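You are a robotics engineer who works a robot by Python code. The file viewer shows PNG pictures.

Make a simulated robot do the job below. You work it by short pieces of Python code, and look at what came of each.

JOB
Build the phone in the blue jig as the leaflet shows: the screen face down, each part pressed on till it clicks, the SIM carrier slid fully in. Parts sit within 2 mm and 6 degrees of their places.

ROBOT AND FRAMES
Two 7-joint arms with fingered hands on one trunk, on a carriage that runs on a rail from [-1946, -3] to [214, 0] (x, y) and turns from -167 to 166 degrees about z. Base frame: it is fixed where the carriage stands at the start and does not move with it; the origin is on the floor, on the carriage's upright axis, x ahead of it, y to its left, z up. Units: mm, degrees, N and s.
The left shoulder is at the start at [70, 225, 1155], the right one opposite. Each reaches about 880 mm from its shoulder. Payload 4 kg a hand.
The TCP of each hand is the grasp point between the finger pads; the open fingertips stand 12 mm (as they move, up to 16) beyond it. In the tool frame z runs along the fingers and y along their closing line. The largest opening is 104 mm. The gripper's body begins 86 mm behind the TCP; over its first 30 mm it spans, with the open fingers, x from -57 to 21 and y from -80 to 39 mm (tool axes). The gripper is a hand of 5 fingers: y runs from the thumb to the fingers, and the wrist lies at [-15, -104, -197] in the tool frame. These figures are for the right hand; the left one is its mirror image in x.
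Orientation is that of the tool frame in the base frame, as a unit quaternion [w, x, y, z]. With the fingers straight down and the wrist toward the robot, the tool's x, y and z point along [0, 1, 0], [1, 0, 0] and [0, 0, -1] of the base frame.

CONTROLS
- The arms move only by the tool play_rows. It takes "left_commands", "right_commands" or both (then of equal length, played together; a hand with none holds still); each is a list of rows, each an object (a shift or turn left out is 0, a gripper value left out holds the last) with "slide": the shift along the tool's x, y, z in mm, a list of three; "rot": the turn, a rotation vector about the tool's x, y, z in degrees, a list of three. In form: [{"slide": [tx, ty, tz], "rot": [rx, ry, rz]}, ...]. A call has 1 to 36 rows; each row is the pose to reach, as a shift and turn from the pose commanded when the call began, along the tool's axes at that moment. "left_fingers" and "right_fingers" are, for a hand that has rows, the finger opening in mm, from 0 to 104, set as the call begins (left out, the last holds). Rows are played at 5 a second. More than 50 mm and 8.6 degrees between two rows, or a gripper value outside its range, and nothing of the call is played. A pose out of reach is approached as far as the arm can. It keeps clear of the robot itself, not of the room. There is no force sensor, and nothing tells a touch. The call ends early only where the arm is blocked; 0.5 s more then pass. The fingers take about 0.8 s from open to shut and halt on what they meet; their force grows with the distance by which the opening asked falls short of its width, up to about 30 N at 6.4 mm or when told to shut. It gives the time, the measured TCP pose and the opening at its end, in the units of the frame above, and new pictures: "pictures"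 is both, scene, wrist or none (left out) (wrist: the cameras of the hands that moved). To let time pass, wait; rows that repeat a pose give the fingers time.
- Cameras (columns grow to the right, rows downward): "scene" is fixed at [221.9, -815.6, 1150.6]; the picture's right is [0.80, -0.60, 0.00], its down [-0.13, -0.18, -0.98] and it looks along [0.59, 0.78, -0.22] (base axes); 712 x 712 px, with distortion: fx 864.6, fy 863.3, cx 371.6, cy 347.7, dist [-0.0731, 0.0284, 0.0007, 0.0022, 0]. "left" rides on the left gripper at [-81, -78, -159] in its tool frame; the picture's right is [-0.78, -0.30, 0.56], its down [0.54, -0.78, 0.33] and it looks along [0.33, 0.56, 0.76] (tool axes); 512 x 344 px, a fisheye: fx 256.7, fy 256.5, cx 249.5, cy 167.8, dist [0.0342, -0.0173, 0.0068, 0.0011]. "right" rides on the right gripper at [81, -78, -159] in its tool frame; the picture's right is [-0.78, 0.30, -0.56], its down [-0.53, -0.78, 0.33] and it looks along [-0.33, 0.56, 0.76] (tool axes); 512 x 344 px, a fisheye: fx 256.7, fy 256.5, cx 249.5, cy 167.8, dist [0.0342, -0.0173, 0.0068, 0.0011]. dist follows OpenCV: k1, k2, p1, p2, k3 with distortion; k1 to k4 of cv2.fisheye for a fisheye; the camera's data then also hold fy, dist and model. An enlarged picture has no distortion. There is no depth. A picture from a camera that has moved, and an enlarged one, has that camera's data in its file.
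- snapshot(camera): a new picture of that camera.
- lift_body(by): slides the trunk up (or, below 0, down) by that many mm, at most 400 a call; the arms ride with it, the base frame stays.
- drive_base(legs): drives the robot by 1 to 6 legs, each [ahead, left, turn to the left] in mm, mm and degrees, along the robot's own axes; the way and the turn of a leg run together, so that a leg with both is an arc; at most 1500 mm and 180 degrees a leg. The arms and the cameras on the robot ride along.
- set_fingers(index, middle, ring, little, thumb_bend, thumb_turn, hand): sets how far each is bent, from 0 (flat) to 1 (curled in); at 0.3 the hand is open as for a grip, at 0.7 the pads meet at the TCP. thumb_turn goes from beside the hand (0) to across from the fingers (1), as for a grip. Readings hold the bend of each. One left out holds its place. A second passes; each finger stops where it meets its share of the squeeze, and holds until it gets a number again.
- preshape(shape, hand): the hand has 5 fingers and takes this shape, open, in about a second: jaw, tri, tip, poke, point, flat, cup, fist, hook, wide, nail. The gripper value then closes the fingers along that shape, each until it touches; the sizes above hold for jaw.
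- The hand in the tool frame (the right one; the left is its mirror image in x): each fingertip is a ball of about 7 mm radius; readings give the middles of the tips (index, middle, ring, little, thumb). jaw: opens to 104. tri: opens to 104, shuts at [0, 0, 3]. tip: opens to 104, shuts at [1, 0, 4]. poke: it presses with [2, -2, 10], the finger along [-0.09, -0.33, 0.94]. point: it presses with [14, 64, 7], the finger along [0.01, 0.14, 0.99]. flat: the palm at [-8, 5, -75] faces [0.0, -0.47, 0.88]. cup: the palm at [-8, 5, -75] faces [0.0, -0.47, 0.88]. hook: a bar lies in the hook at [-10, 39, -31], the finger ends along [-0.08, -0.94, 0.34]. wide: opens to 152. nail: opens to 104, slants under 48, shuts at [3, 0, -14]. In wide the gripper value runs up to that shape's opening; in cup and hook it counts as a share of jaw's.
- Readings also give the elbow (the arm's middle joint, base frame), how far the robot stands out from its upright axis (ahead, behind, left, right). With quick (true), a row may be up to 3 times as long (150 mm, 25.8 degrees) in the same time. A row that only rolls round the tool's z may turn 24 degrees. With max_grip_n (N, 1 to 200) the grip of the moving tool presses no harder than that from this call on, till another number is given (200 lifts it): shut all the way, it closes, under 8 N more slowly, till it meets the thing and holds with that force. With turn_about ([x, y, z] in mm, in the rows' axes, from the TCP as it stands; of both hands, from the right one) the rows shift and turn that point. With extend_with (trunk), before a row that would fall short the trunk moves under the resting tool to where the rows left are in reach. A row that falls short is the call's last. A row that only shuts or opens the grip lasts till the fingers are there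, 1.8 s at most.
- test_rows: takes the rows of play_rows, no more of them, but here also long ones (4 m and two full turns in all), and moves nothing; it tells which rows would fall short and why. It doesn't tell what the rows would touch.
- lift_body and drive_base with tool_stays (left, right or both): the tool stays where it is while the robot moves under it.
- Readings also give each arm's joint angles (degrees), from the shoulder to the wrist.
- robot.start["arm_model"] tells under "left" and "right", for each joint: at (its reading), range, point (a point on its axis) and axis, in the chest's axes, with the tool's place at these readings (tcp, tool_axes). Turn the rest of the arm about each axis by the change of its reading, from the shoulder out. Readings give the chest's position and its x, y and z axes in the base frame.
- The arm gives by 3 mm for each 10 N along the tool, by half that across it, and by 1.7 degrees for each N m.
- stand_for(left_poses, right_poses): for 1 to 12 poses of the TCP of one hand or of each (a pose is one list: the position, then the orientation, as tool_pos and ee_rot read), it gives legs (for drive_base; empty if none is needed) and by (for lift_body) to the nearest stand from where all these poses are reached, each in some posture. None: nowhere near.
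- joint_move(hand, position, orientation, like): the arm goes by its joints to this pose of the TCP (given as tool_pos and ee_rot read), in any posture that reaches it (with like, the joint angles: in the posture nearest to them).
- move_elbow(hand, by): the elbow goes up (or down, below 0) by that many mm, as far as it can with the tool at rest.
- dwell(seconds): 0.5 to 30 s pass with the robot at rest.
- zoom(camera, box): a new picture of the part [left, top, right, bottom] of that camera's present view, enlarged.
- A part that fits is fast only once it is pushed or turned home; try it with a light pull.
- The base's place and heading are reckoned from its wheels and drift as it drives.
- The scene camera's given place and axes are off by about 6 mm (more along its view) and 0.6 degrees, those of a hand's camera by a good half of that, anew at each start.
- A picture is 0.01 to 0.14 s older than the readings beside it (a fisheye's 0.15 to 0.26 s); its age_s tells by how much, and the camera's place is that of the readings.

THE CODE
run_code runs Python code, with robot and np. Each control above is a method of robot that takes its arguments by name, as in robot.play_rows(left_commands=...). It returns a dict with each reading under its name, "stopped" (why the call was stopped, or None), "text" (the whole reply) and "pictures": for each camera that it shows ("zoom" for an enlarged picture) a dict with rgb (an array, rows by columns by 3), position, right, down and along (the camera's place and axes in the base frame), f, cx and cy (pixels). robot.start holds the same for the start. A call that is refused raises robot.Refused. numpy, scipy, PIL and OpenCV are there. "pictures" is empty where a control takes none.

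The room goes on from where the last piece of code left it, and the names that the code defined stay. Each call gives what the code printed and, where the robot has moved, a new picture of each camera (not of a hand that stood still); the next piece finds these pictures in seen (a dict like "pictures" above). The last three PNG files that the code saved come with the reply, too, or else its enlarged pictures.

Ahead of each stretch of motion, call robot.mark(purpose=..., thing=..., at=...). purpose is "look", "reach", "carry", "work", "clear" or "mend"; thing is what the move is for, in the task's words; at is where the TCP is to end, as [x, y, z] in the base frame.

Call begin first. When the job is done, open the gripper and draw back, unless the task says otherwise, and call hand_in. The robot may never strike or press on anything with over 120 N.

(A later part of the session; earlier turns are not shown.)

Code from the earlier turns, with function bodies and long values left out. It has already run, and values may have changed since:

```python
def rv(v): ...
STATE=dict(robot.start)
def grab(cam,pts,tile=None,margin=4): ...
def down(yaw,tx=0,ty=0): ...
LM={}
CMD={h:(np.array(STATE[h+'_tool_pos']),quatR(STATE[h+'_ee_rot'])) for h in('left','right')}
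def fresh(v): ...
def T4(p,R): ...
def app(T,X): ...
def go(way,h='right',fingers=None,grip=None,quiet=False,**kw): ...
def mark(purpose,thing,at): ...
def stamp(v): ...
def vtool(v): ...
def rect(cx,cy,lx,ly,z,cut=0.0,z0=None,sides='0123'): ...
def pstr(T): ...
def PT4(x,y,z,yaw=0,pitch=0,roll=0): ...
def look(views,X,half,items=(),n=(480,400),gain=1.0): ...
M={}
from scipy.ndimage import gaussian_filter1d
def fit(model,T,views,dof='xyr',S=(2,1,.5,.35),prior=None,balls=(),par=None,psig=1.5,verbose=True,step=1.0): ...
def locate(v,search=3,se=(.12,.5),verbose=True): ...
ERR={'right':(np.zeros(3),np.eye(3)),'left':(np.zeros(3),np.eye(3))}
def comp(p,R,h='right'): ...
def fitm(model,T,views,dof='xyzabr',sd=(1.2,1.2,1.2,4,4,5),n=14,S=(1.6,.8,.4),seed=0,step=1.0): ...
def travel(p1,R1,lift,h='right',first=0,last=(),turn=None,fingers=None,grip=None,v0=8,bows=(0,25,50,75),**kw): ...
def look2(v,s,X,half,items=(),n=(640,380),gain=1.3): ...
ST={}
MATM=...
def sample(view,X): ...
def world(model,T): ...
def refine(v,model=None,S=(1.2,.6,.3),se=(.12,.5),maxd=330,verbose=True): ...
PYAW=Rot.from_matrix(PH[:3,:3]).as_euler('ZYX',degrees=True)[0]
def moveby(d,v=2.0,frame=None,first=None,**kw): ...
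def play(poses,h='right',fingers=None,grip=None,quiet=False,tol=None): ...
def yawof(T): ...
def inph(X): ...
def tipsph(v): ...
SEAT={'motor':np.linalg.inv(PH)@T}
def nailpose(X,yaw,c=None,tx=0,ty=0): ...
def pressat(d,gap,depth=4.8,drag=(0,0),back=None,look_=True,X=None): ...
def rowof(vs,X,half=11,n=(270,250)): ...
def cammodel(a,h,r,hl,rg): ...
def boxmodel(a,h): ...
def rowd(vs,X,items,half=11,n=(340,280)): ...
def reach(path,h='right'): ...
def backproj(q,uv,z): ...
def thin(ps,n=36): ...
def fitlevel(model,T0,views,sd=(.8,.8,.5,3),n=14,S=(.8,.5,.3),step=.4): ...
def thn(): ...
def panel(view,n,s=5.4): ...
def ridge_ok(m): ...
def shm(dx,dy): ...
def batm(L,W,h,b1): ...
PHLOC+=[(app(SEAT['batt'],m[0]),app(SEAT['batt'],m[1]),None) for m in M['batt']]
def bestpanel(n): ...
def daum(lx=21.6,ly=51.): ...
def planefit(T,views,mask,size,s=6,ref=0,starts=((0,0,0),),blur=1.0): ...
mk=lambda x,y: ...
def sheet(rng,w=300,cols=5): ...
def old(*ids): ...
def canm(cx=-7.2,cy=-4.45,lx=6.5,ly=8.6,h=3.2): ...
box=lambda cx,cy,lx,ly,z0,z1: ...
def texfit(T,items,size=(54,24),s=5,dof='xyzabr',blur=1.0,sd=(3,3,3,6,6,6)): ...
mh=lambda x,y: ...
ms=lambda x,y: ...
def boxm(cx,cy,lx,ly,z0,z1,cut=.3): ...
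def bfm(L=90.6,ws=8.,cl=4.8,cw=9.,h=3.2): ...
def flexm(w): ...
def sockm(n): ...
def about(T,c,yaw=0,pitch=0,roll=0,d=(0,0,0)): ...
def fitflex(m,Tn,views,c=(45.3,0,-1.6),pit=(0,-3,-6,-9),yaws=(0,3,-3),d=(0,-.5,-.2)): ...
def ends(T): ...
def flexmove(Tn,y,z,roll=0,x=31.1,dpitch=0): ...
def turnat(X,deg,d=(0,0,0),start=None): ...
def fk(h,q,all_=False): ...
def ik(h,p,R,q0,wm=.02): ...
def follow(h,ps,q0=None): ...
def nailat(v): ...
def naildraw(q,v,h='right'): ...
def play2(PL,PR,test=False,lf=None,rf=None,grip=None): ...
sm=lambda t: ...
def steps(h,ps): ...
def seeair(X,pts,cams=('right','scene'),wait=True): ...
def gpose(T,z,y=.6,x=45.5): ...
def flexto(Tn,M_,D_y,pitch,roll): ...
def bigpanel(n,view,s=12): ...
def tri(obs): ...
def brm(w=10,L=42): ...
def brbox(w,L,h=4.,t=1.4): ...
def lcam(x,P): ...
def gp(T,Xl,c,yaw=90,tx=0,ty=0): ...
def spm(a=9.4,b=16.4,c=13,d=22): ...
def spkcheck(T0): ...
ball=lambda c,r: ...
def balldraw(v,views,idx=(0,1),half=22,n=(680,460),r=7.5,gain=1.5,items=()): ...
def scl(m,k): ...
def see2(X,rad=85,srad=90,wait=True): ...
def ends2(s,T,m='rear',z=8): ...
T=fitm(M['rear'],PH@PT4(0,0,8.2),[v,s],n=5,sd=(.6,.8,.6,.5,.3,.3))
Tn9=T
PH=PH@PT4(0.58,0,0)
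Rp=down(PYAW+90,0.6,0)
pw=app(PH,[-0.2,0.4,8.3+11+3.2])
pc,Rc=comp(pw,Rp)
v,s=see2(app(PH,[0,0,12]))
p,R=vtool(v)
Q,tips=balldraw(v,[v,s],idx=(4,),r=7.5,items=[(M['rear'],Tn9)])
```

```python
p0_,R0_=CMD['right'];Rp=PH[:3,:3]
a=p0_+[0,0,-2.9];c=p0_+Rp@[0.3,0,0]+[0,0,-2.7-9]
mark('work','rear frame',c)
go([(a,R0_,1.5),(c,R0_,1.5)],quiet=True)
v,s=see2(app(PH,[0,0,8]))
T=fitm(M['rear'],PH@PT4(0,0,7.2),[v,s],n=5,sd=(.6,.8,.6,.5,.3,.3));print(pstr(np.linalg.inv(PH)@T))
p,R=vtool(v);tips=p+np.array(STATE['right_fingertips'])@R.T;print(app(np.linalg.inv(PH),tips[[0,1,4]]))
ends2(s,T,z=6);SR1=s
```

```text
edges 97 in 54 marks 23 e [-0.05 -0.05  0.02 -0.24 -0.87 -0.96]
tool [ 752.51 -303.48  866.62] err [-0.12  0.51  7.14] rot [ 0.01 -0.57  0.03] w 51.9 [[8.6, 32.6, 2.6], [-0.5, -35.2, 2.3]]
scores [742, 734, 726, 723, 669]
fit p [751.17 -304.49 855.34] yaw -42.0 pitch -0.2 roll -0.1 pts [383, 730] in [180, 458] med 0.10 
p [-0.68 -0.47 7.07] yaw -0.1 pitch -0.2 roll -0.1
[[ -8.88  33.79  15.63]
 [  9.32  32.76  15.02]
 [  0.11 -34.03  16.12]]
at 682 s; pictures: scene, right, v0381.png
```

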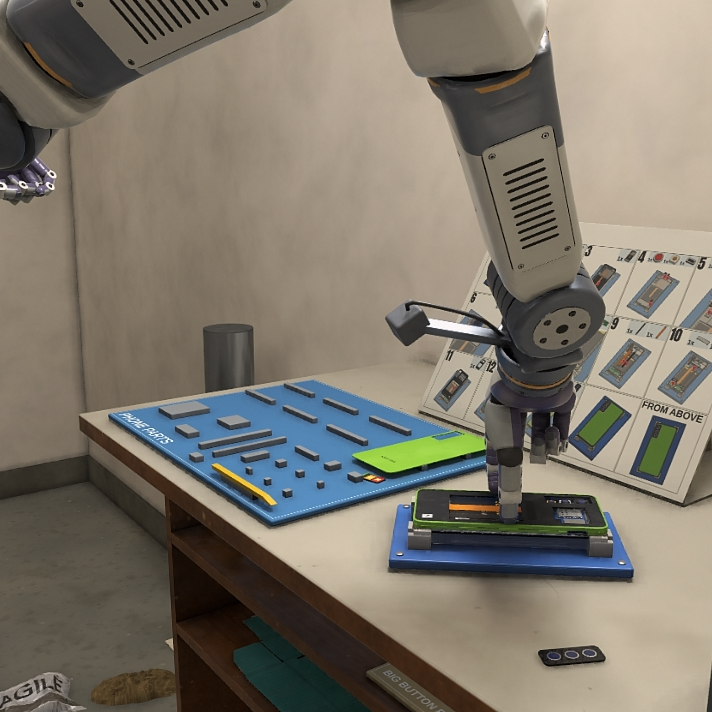

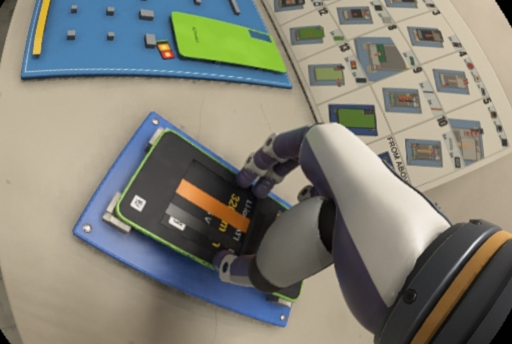

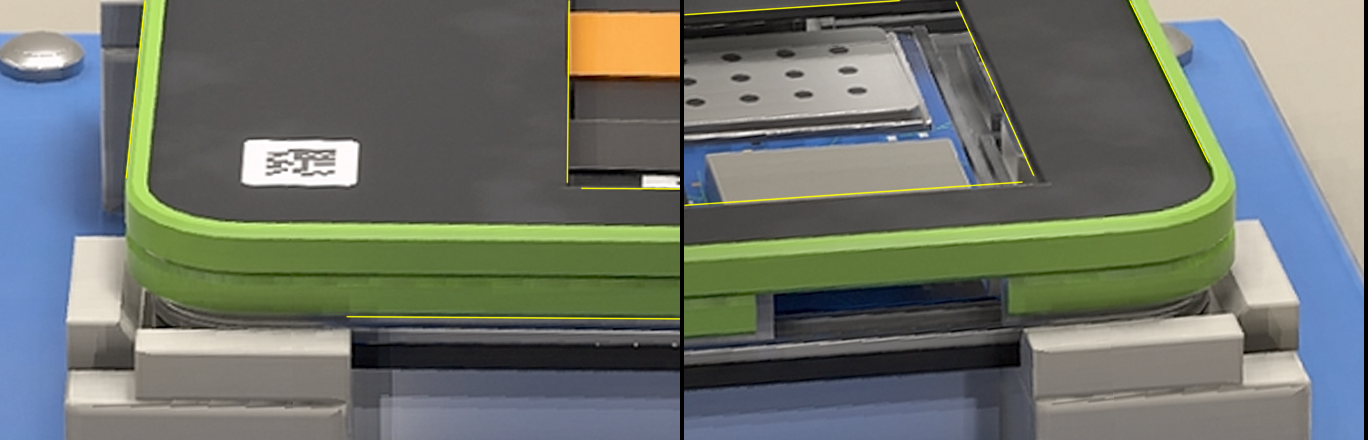

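```python
go([(a+Rp@[0.3,0,0],R0_,3),(p0_+[0,0,0.5],R0_,3)],quiet=True)
v,s=see2(app(PH,[0,0,8]))
T=fitm(M['rear'],PH@PT4(-0.4,0,7.2),[v,s],n=5,sd=(.6,.8,.6,.5,.3,.3));print(pstr(np.linalg.inv(PH)@T))
ends2(s,T,z=6);SR2=s;Tn10=T
```

```text
edges 97 in 46 marks 29 e [ 0.03  0.01 -0.02  0.07 -0.04 -0.56]
tool [ 752.16 -304.29  871.53] err [-0.25 -0.5  -0.15] rot [-0.08 -0.09  0.2 ] w 51.8 [[9.0, 33.0, 4.1], [-1.1, -34.3, 2.6]]
scores [758, 758, 755, 751, 697]
fit p [751.18 -304.45 855.43] yaw -42.0 pitch -0.1 roll -0.1 pts [388, 716] in [235, 459] med 0.10 
p [-0.69 -0.43 7.16] yaw -0.1 pitch -0.1 roll -0.1
at 684 s; pictures: scene, right, v0382.png
```

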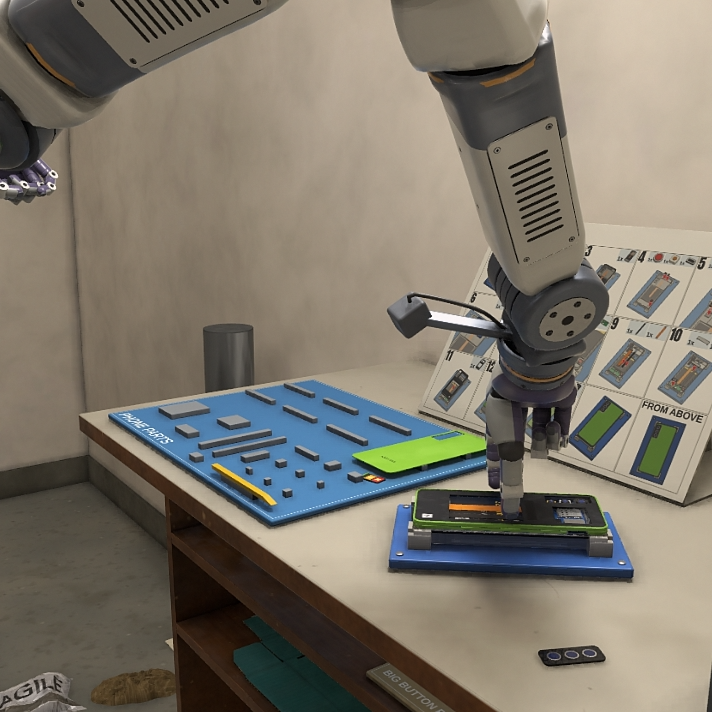

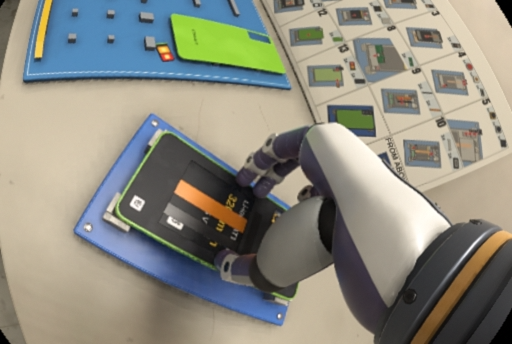

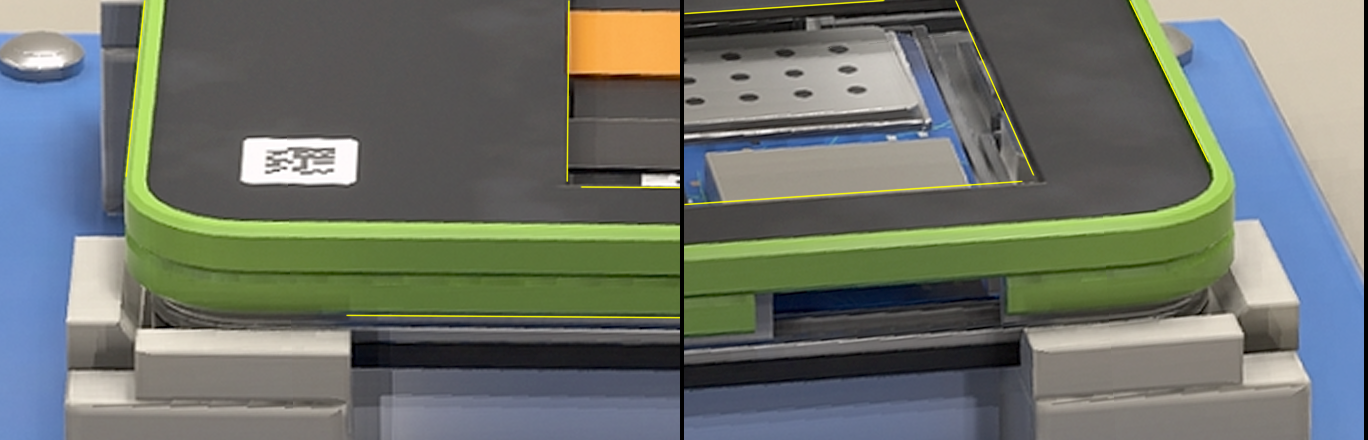

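```python
PHLOC_IN=PHLOC
SEAT['rear']=np.linalg.inv(PH)@Tn10
RRf=Tn10.copy()
vc=stamp(grab('right',[[x,y,835] for x in(745,925) for y in(-135,-45)]));locate(vc);refine(vc,MATM,maxd=900)
sc=fresh(grab('scene',[[x,y,z] for x in(745,925) for y in(-135,-45) for z in(827,838)]))
vl=stamp(grab('left',[[x,y,835] for x in(745,925) for y in(-135,-45)]));locate(vl);refine(vl,MATM,maxd=900)
print([ (k,np.round(ST[k],1)) for k in ST if ST[k][1]<-40 and ST[k][0]>700])
look([vc],[835,-90,835],95,n=(1200,600))
look([sc],[835,-90,835],95,n=(1200,400))
look([vl],[835,-90,835],105,n=(1000,500))
```

```text
located by 5 med 0.04 max 0.12 e [ 0.03 -0.01 -0.04 -0.09  0.15 -0.65]
edges 145 in 121 marks 5 e [ 0.02  0.01 -0.02  0.06  0.13 -0.55]
located by 13 med 0.04 max 0.19 e [-0.06  0.03  0.04 -0.74 -0.34  0.42]
edges 822 in 568 marks 13 e [-0.09  0.02  0.06 -0.71 -0.72 -0.21]
[('c2', array([725.4, -63.6,  15.8,  11.1])), ('c3', array([ 725.4, -106.7,   10.3,   15.3]))]
at 684 s; pictures: v0383.png, v0384.png, v0385.png
```

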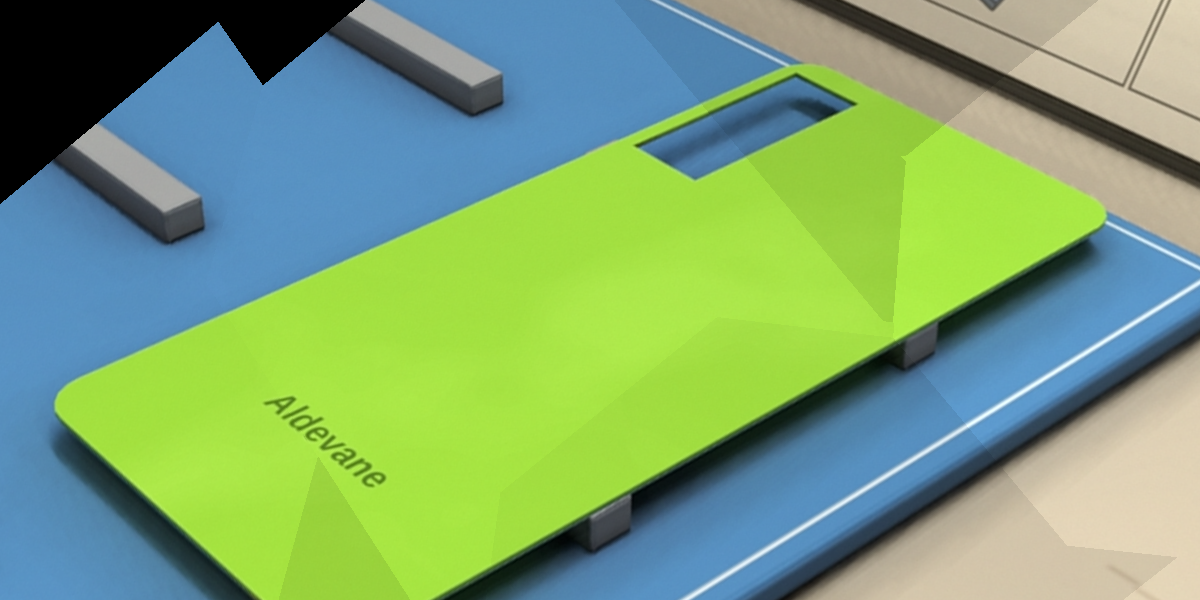

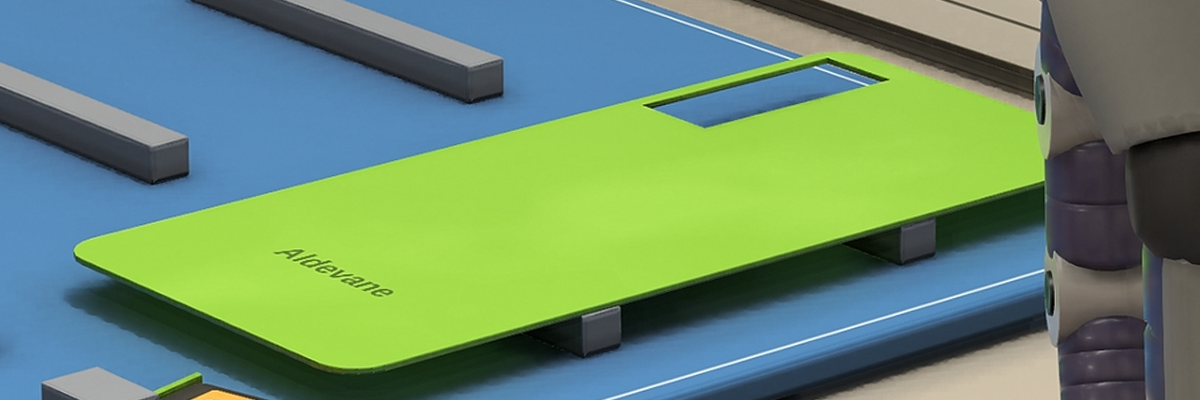

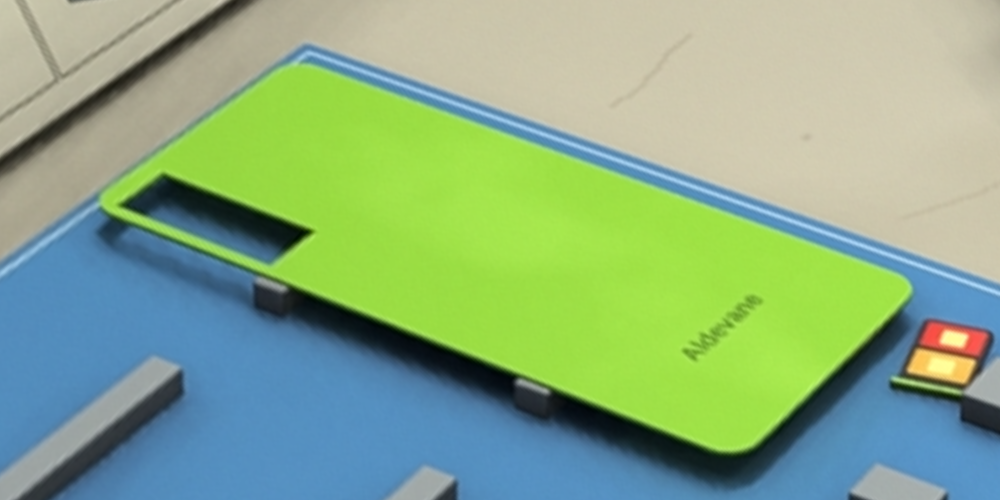

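```python
def covm(L,W,th,wx,wy,wl,ww):
    return rect(0,0,L,W,0,cut=8,z0=-th)+rect(wx,wy,wl,ww,0,cut=1)
T0c=PT4(835.5,-90.6,835.3,0,0,0)
Tc,par=fit(covm,T0c,[vc,sc,vl],'xyzr',S=(2,1,.5,.3),par=[163,74,0.9,57,26,43,16.5],psig=2)
M['cover']=covm(*par);covpar=par;Tc0=Tc
look([vc,sc],app(Tc,[60,15,0]),36,[(M['cover'],Tc)],n=(680,400))
look([vc,sc],app(Tc,[-60,-15,0]),42,[(M['cover'],Tc)],n=(680,400))
# lip of the rear frame
def lipm(L,W,Li,Wi,h): return rect(0,0,L,W,h,cut=10,z0=-5.4,sides='012')+rect(0,0,Li,Wi,h,cut=9)+M['rear'][4:]
look([v],app(PH,[-70,0,8]),42,[(M['rear'],RRf)],n=(1100,700))
```

```text
fit p [836.28 -91.69 835.40] yaw -0.4 pitch 0.0 roll 0.0 pts [512, 486, 468] in [488, 480, 336] med 0.02 [162.96  74.22   0.07  55.16  26.05  40.67  15.59]
at 684 s; pictures: v0386.png, v0387.png, v0388.png
```

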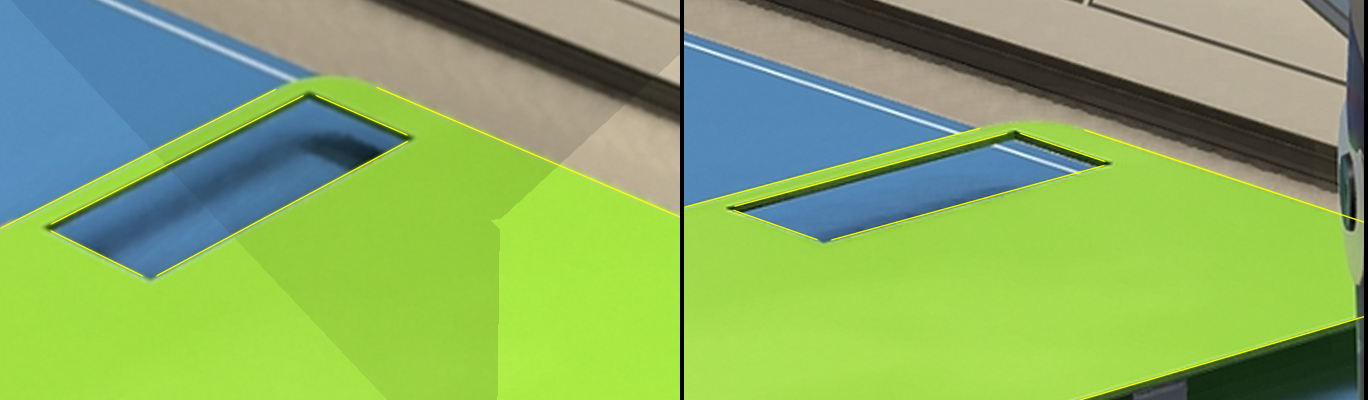

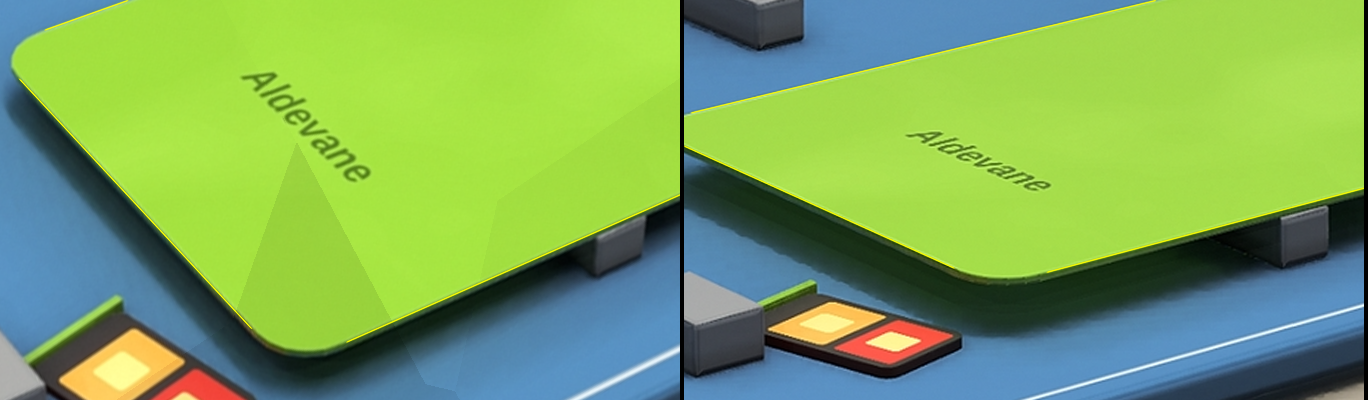

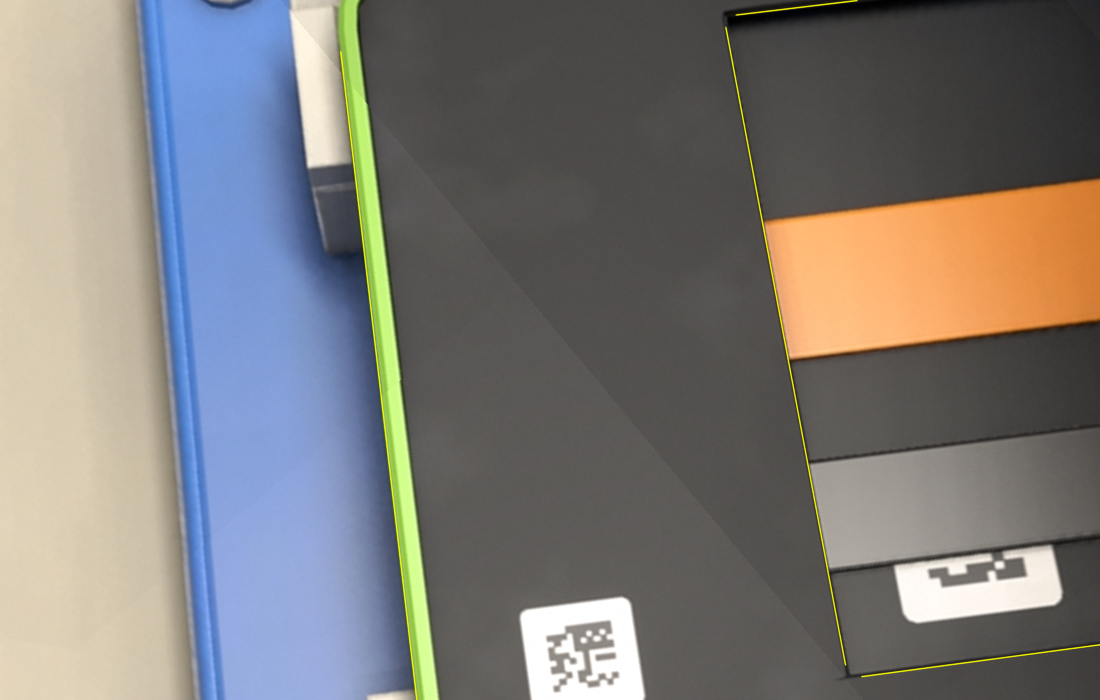

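```python
def prof(view,A,B,n_dir,half=3,N=40):
    ds=np.arange(-half,half+.001,.05);P=np.linspace(A,B,N)
    I=sample(view,P[:,None]+np.array(n_dir)[None,None]*ds[None,:,None]).astype(float).mean(0);return ds,I
def cross(ds,g):
    hi,lo=g.max(),min(g[0],g[-1]);out=[]
    gr=np.gradient(gaussian_filter1d(g,1.0));i=gr.argmax();j=gr.argmin();return round(ds[i],2),round(ds[j],2)
for nm,vw in(('hand',v),('scene',s)):
  for side,(a,b,n) in {'foot':([-82,-20,.86],[-82,20,.86],[1,0,0]),'top':([82,-25,.86],[82,-5,.86],[1,0,0]),'left':([-65,38,.86],[-25,38,.86],[0,1,0]),'right':([-65,-38,.86],[-25,-38,.86],[0,1,0])}.items():
    ds,I=prof(vw,app(RRf,a),app(RRf,b),RRf[:3,:3]@n,half=3)
    g=I[:,1]-I[:,2]*.5
    print(nm,side,cross(ds,g),np.round(I[::6,1]).astype(int))
pn=panel(fresh(grab('scene',[LM['L12']['X']+[a,b,c] for a in(-25,25) for b in(-45,45) for c in(-45,45)])),'L12')
```

```text
hand foot (np.float64(-0.45), np.float64(1.1)) [118 113 108 101  94  87  81  77  77 197 215 251 250 253  76  82  85  86  87  88  88]
hand top (np.float64(0.6), np.float64(1.65)) [ 90  89  89  89  88  87  87  86  85  84  81  84 107 129 127 127 126 124 125 126 127]
hand left (np.float64(-0.1), np.float64(1.15)) [ 61  61  60  60  59  57  56  46  37  42 160 203 199 195 142 117 119 119 119 120 121]
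hand right (np.float64(-1.55), np.float64(1.1)) [ 39  37  36  27  23  86 107 112 120 173 175 219 218 221  96  73  74  75  75  76  77]
scene foot (np.float64(-0.55), np.float64(0.95)) [145 136 127 122 119 116 112 110 126 188 220 220 220 173  47  60  63  64  64  64  64]
scene top (np.float64(0.5), np.float64(1.8)) [ 64  64  63  62  62  61  61  61  58  55  56  32 190 202 204 200 165 121 121 120 122]
scene left (np.float64(0.55), np.float64(1.4)) [ 51  51  57  58  46  35  35  39  42  38  27  45 120 192 205 196 201 203 198 194 195]
scene right (np.float64(-1.3), np.float64(1.45)) [ 92  92  93  93  84  98 152 183 178 174 174 178 187 200 180  99  47  53  57  56  56]
at 684 s; pictures: 5539_zoom.png
```

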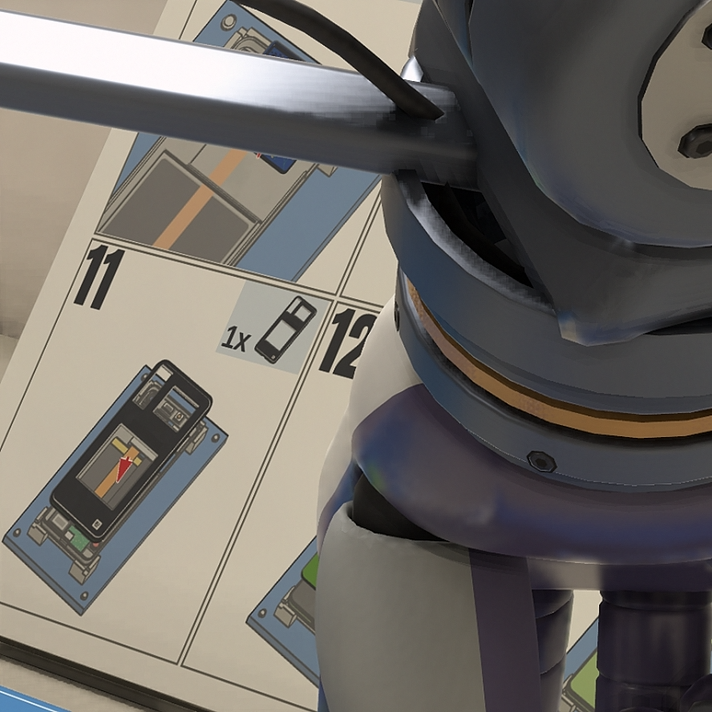

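```python
rev=lambda m:[(b,a,z0) for a,b,z0 in m]
def lipm(Li,Wi,Lo,Wo,dx,dy):
    return rev(rect(0,0,Li,Wi,.9,cut=10,z0=0.0))+rect(0,0,Lo,Wo,.7,cut=11,sides='012')+[(a+[dx,dy,0],b+[dx,dy,0],z0) for a,b,z0 in M['rear0'][4:]]
T,par=fit(lipm,RRf@PT4(0.65,0.6,0),[v,s],'xyzr',S=(.6,.4,.3),par=[163.8,75.1,166.3,77.6,-0.6,-0.5],psig=.6)
print(pstr(np.linalg.inv(PH)@T))
LIP=lipm(*par);RF1=T
look([v,s],app(T,[-70,-25,0]),22,[(LIP,T)],n=(680,420))
look([v,s],app(T,[-70,25,0]),22,[(LIP,T)],n=(680,420))
look([v,s],app(T,[70,-20,0]),24,[(LIP,T)],n=(680,420))
```

```text
fit p [752.27 -304.59 855.43] yaw -42.3 pitch -0.1 roll -0.1 pts [519, 1010] in [342, 806] med 0.06 [163.95  75.2  166.81  76.63  -0.59  -0.36]
p [0.21 0.19 7.16] yaw -0.3 pitch -0.1 roll -0.1
at 684 s; pictures: v0389.png, v0390.png, v0391.png
```

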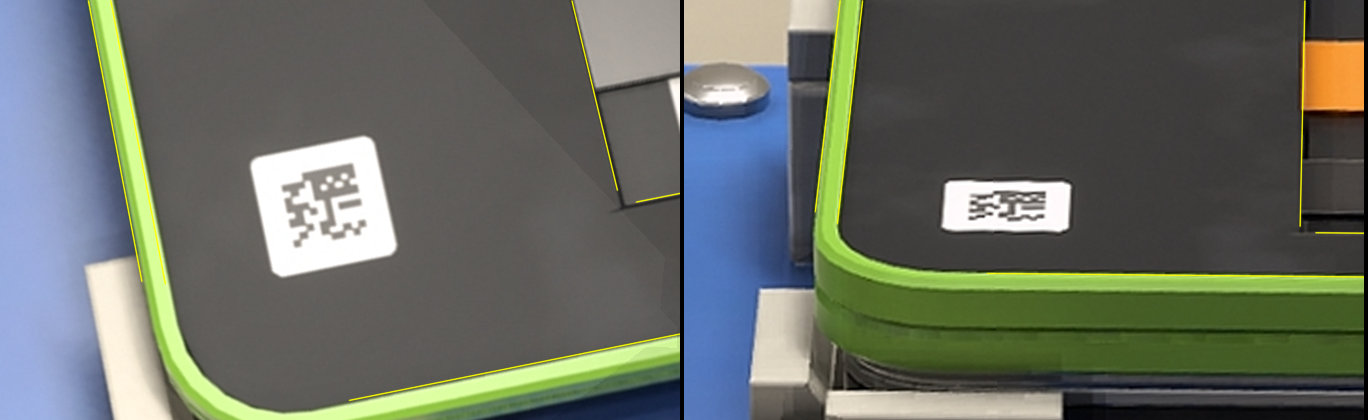

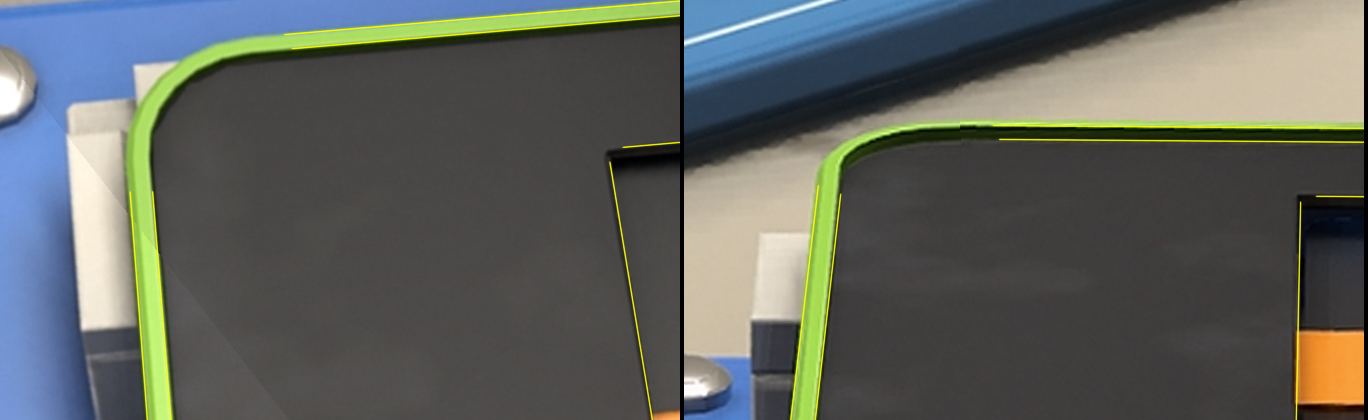

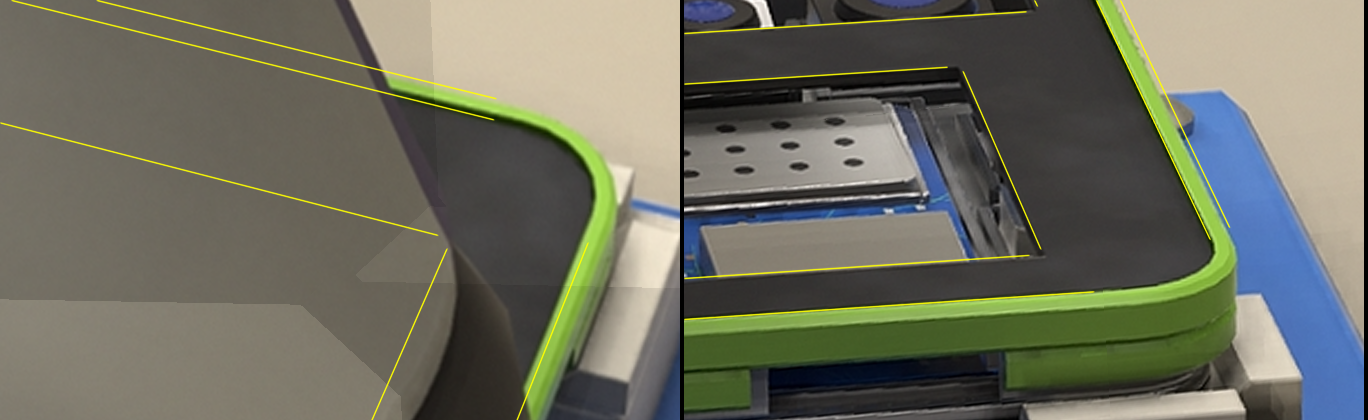

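```python
def lipm(Li,Wi,Lo,Wo,dx,dy,h):
    return rect(0,0,Li,Wi,h,cut=10)+rect(0,0,Lo,Wo,h-.3,cut=11,sides='012')+[(a+[dx,dy,0],b+[dx,dy,0],z0) for a,b,z0 in M['rear0'][4:]]
T,par=fit(lipm,RRf@PT4(0.6,0.45,0),[v,s],'xyzr',S=(.7,.5,.3),par=[163.2,74.6,166.0,77.4,-0.6,-0.45,1.0],psig=.6)
print(pstr(np.linalg.inv(PH)@T))
LIP=lipm(*par);RF1=T;lippar=par
look([v,s],app(T,[-70,-25,0]),22,[(LIP,T)],n=(680,420))
look([v,s],app(T,[-70,25,0]),22,[(LIP,T)],n=(680,420))
look([v,s],app(T,[70,-20,0]),24,[(LIP,T)],n=(680,420))
```

```text
fit p [751.99 -304.64 855.52] yaw -42.3 pitch -0.1 roll -0.1 pts [524, 1028] in [352, 883] med 0.06 [163.42  74.91 166.46  77.11  -0.44  -0.27   0.87]
p [0.04 -0.03 7.25] yaw -0.3 pitch -0.1 roll -0.1
at 684 s; pictures: v0392.png, v0393.png, v0394.png
```

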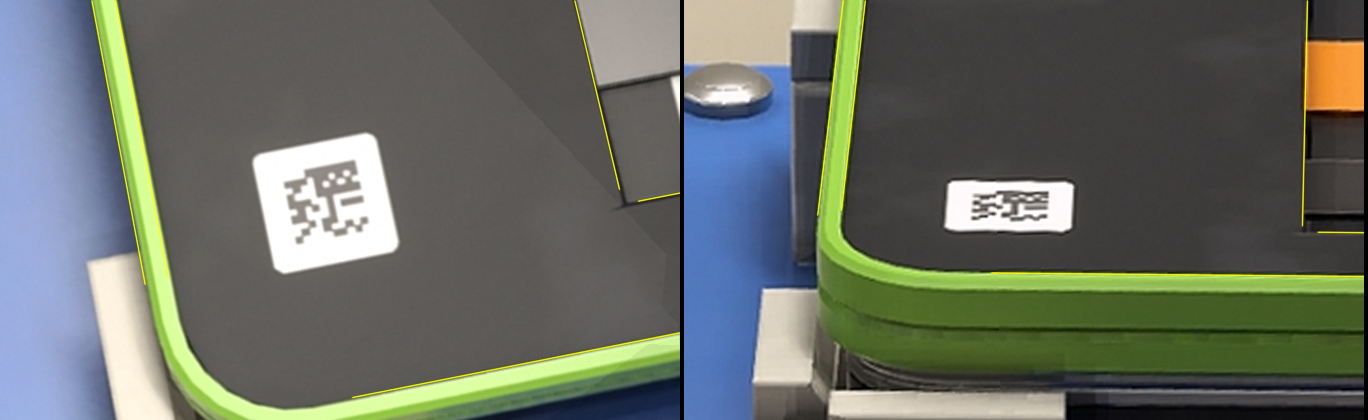

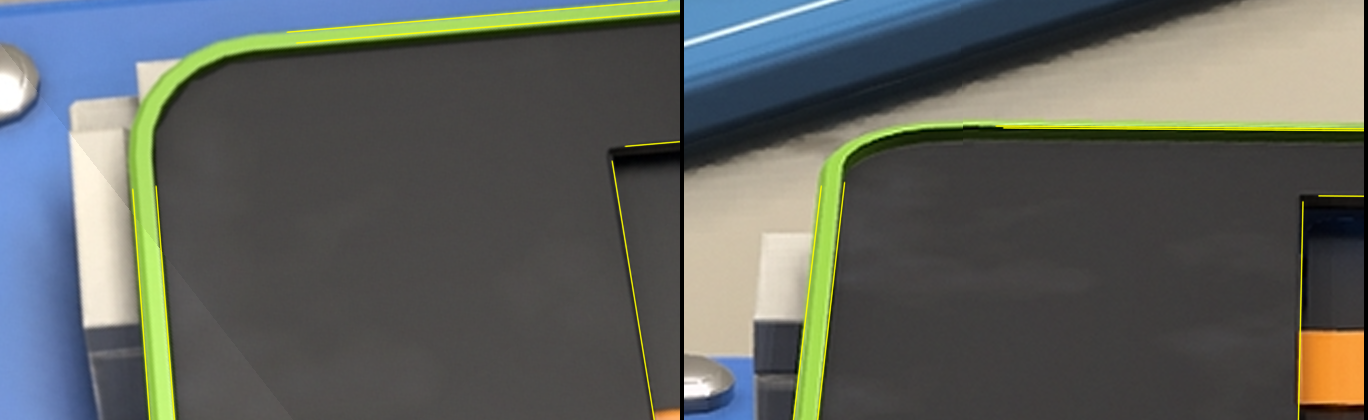

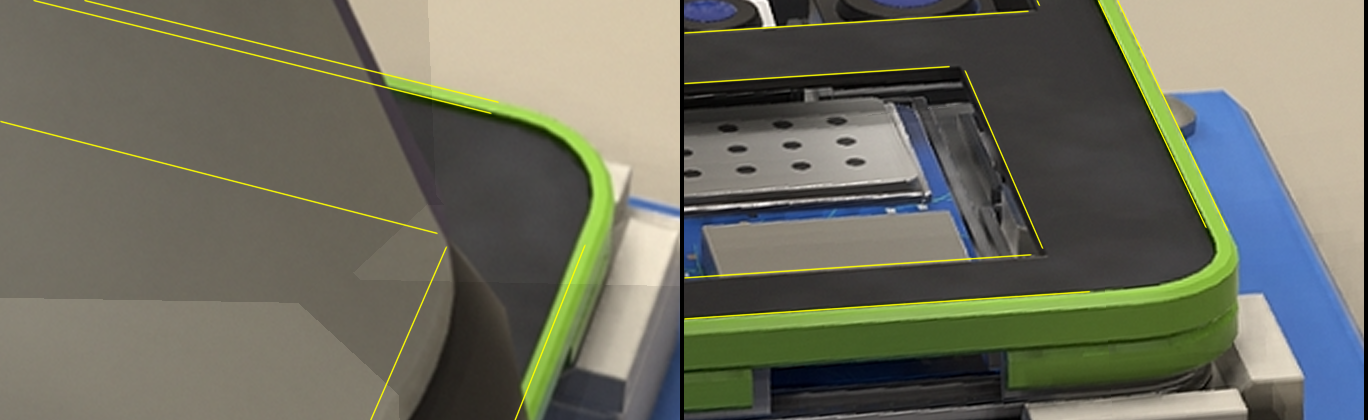

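```python
PH=PT4(RF1[0,3],RF1[1,3],PH[2,3],yawof(RF1));PYAW=yawof(PH)
PHLOC=[(a+[0,0,7.25],b+[0,0,7.25],None) for a,b,z0 in LIP];PHM=world(PHLOC,PH)
cy=yawof(Tc0)
Rg=down(cy+90,0.6,0)
pw=app(Tc0,[-3,0.3,0]);pw[2]=827.3+11.0+2.0
ERR['right']=(np.array([0.3,0.0,-0.3]),np.eye(3))
pc,Rc=comp(pw,Rg)
mark('reach','back cover',pw+[0,0,-2])
travel(pc+[0,0,16],Rc,895,first=6,v0=6,last=[(pc+[0,0,5],Rc,8),(pc,Rc,3)],fingers=85)
v,s=see2(app(Tc0,[0,0,0]),rad=70,srad=70)
T=fit(M['cover'],Tc0,[v,s],'xyzr',S=(1,.5,.3));Tc1=T
Q,tips=balldraw(v,[v,s],r=7,items=[(M['cover'],T)]);print(app(np.linalg.inv(T),tips[[0,1,4]]),app(np.linalg.inv(T),vtool(v)[0]))
Q,tips=balldraw(v,[v,s],idx=(4,),r=8,items=[(M['cover'],T)])
```

```text
t 686.8 right at [831.5 -91.5 840.8] err [-1.48 -0.14  0.2 ] rot err [-0.09  0.11 -0.24] w 85.4 tips [8.6, 51.0, 4.8] [0.0, -50.7, 2.7]
edges 556 in 446 marks 18 e [ 0.08 -0.07 -0.02  0.67  0.63 -0.55]
tool [832.51 -91.32 839.59] err [-0.47  0.04 -1.01] rot [ 0.01  0.03 -0.25] w 85.4 [[8.6, 51.0, 4.8], [0.0, -50.7, 2.7]]
fit p [836.22 -91.75 835.41] yaw -0.5 pitch 0.0 roll 0.0 pts [226, 427] in [207, 384] med 0.02 
[[-12.1   51.37  -1.1 ]
 [  4.79  49.3   -0.38]
 [ -3.93 -50.34   2.01]] [-3.71  0.38  4.21]
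at 687 s; pictures: scene, right, v0395.png, v0396.png
```

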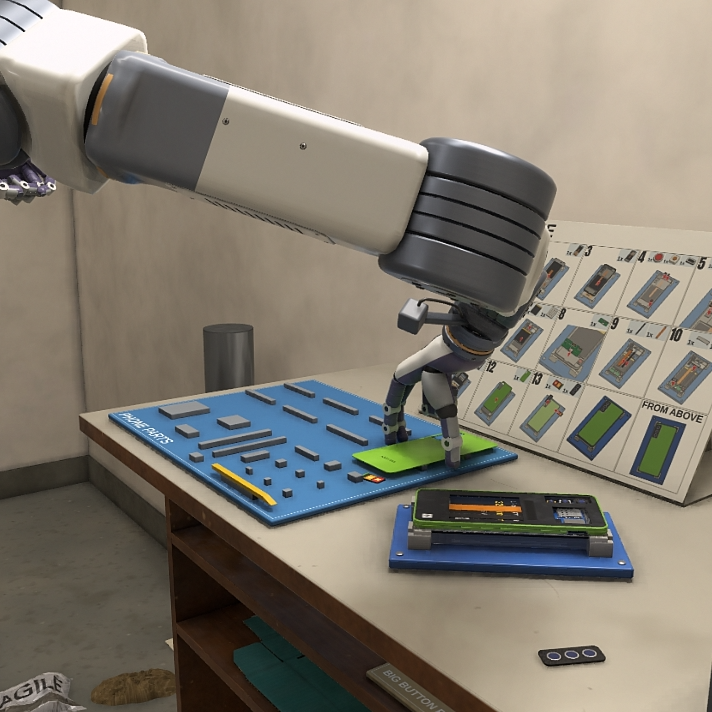

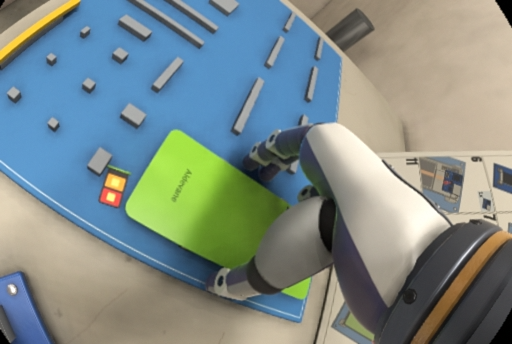

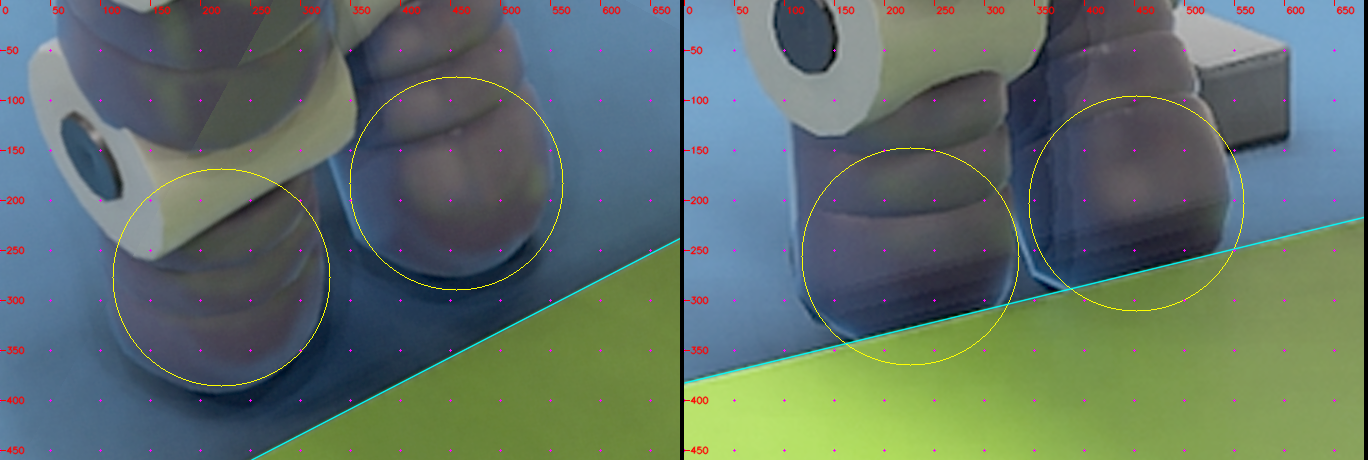

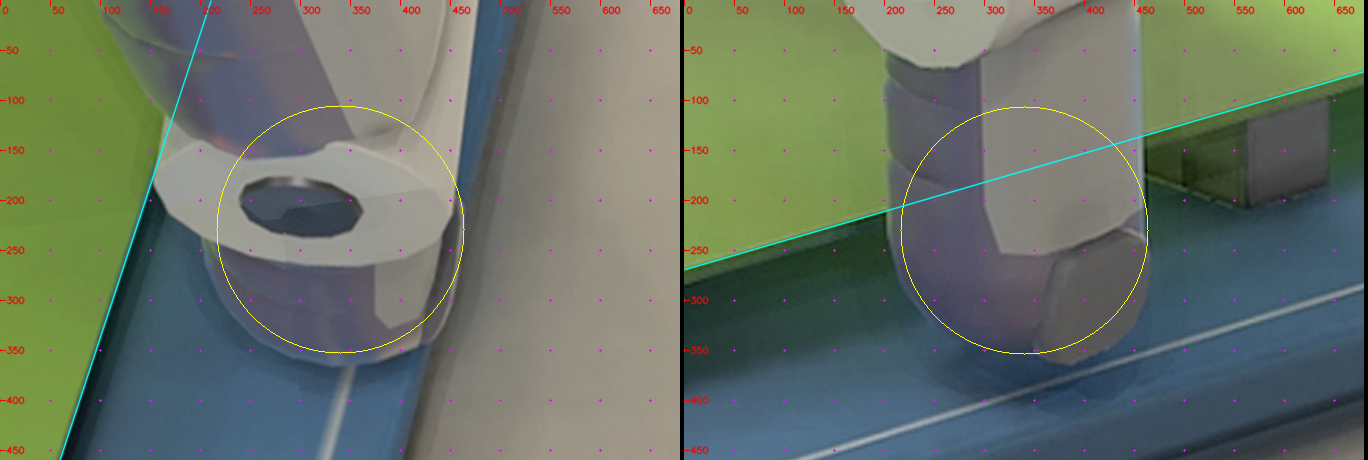

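```python
p,R=CMD['right']
pc=p+[0.5,-0.2,-1.35];Rc=R@rv([-0.5,0,0])
mark('reach','back cover',pc)
go([(pc,Rc,0.7)],fingers=79,quiet=True)
play([CMD['right']]*2,fingers=0,grip=3.5,quiet=True)
v,s=see2(app(Tc0,[0,0,0]),rad=80,srad=80)
T=fitm(M['cover'],Tc1,[v,s],n=8,sd=(1,2,.3,.5,.5,1.5));Tc2=T
Q,tips=balldraw(v,[v,s],r=7,items=[(M['cover'],T)]);print(app(np.linalg.inv(T),tips[[0,1,4]]),app(np.linalg.inv(T),vtool(v)[0]))
Q,tips=balldraw(v,[v,s],idx=(4,),r=8,items=[(M['cover'],T)])
```

```text
edges 548 in 478 marks 18 e [ 0.03 -0.05 -0.11  0.53  0.64 -1.26]
tool [833.01 -91.37 839.02] err [-0.47  0.19 -0.23] rot [-0.02 -0.3  -0.24] w 70.0 [[8.3, 41.8, 4.3], [-0.7, -44.2, 3.2]]
scores [546, 546, 545, 545, 545]
fit p [836.38 -91.74 835.44] yaw -1.1 pitch -0.0 roll -0.0 pts [211, 418] in [181, 370] med 0.03 
[[-11.93  42.07  -0.8 ]
 [  5.27  42.08  -1.  ]
 [ -2.37 -43.87   0.51]] [-3.38  0.33  3.63]
at 690 s; pictures: scene, right, v0397.png, v0398.png
```

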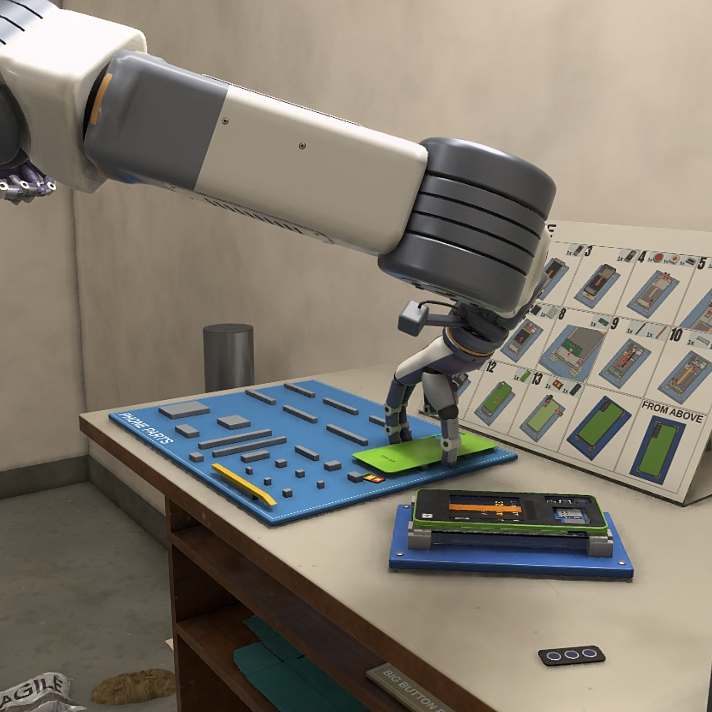

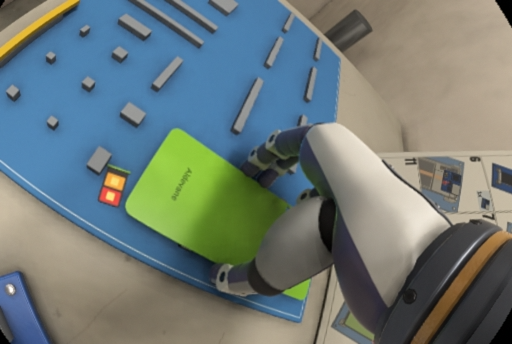

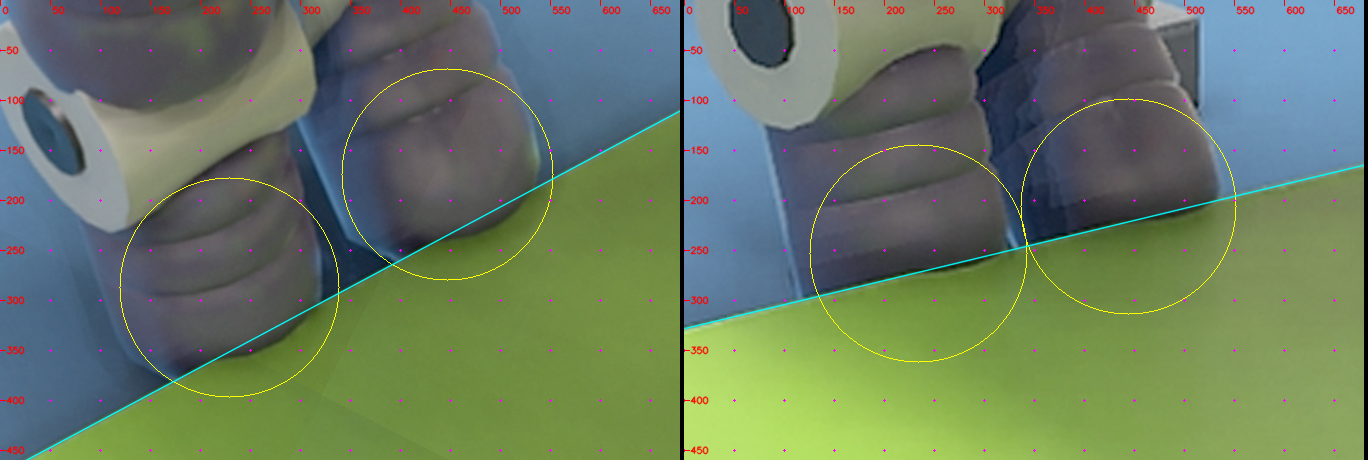

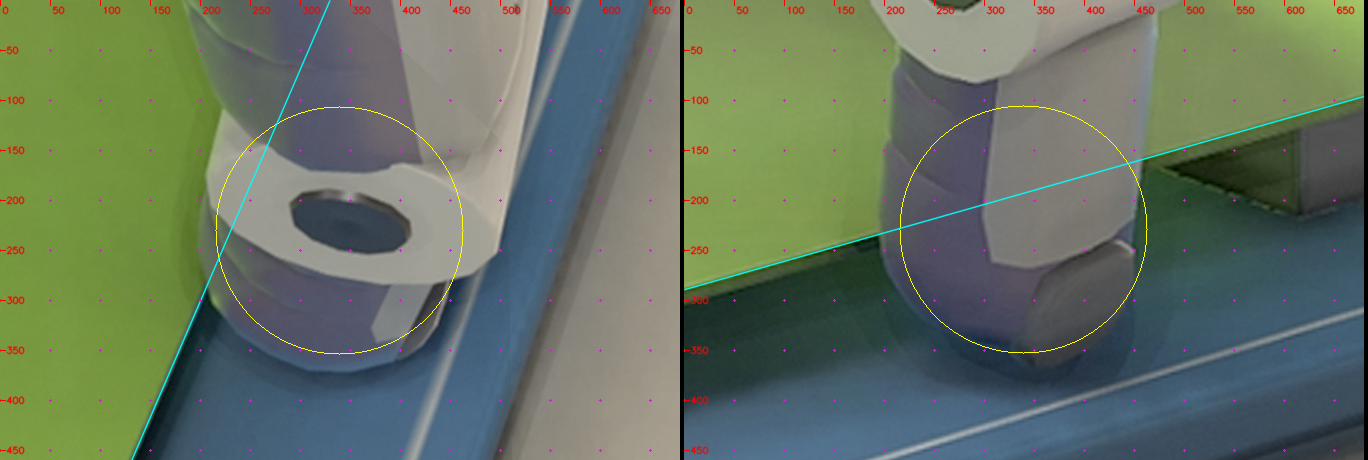

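```python
LM['ald']['gone']=True
p,R=CMD['right']
mark('carry','back cover',app(PH,[0,0,15]))
go([(p+[0,0,3],R,1.0),(p+[0,0,7],R,2)],quiet=True)
v,s=see2(app(Tc0,[0,0,6]),rad=80,srad=80)
T=fitm(M['cover'],PT4(0,0,6)@Tc2,[v,s],n=8,sd=(1,1,1,1.5,1.5,1.5));Tc3=T
Q,tips=balldraw(v,[v,s],r=7,items=[(M['cover'],T)]);print(app(np.linalg.inv(T),tips[[0,1,4]]),app(np.linalg.inv(T),vtool(v)[0]))
look2(v,s,app(T,[0,0,0]),90,[(M['cover'],T)],n=(680,420))
```

```text
edges 572 in 478 marks 19 e [-0.01 -0.01 -0.05 -0.03  0.11 -0.47]
tool [833.44 -91.86 845.05] err [-0.04 -0.3  -1.2 ] rot [-0.14 -0.26 -0.24] w 61.3 [[9.5, 37.8, 3.7], [0.2, -39.6, 2.5]]
scores [234, 233, 224, 199, 195]
fit p [836.65 -93.44 841.84] yaw -1.0 pitch 0.2 roll -2.6 pts [69, 233] in [63, 171] med 0.04 
[[-12.91  39.26   1.08]
 [  5.28  39.24   1.52]
 [ -3.23 -38.08  -0.83]] [-3.25  1.39  3.3 ]
at 692 s; pictures: scene, right, v0399.png, v0400.png
```

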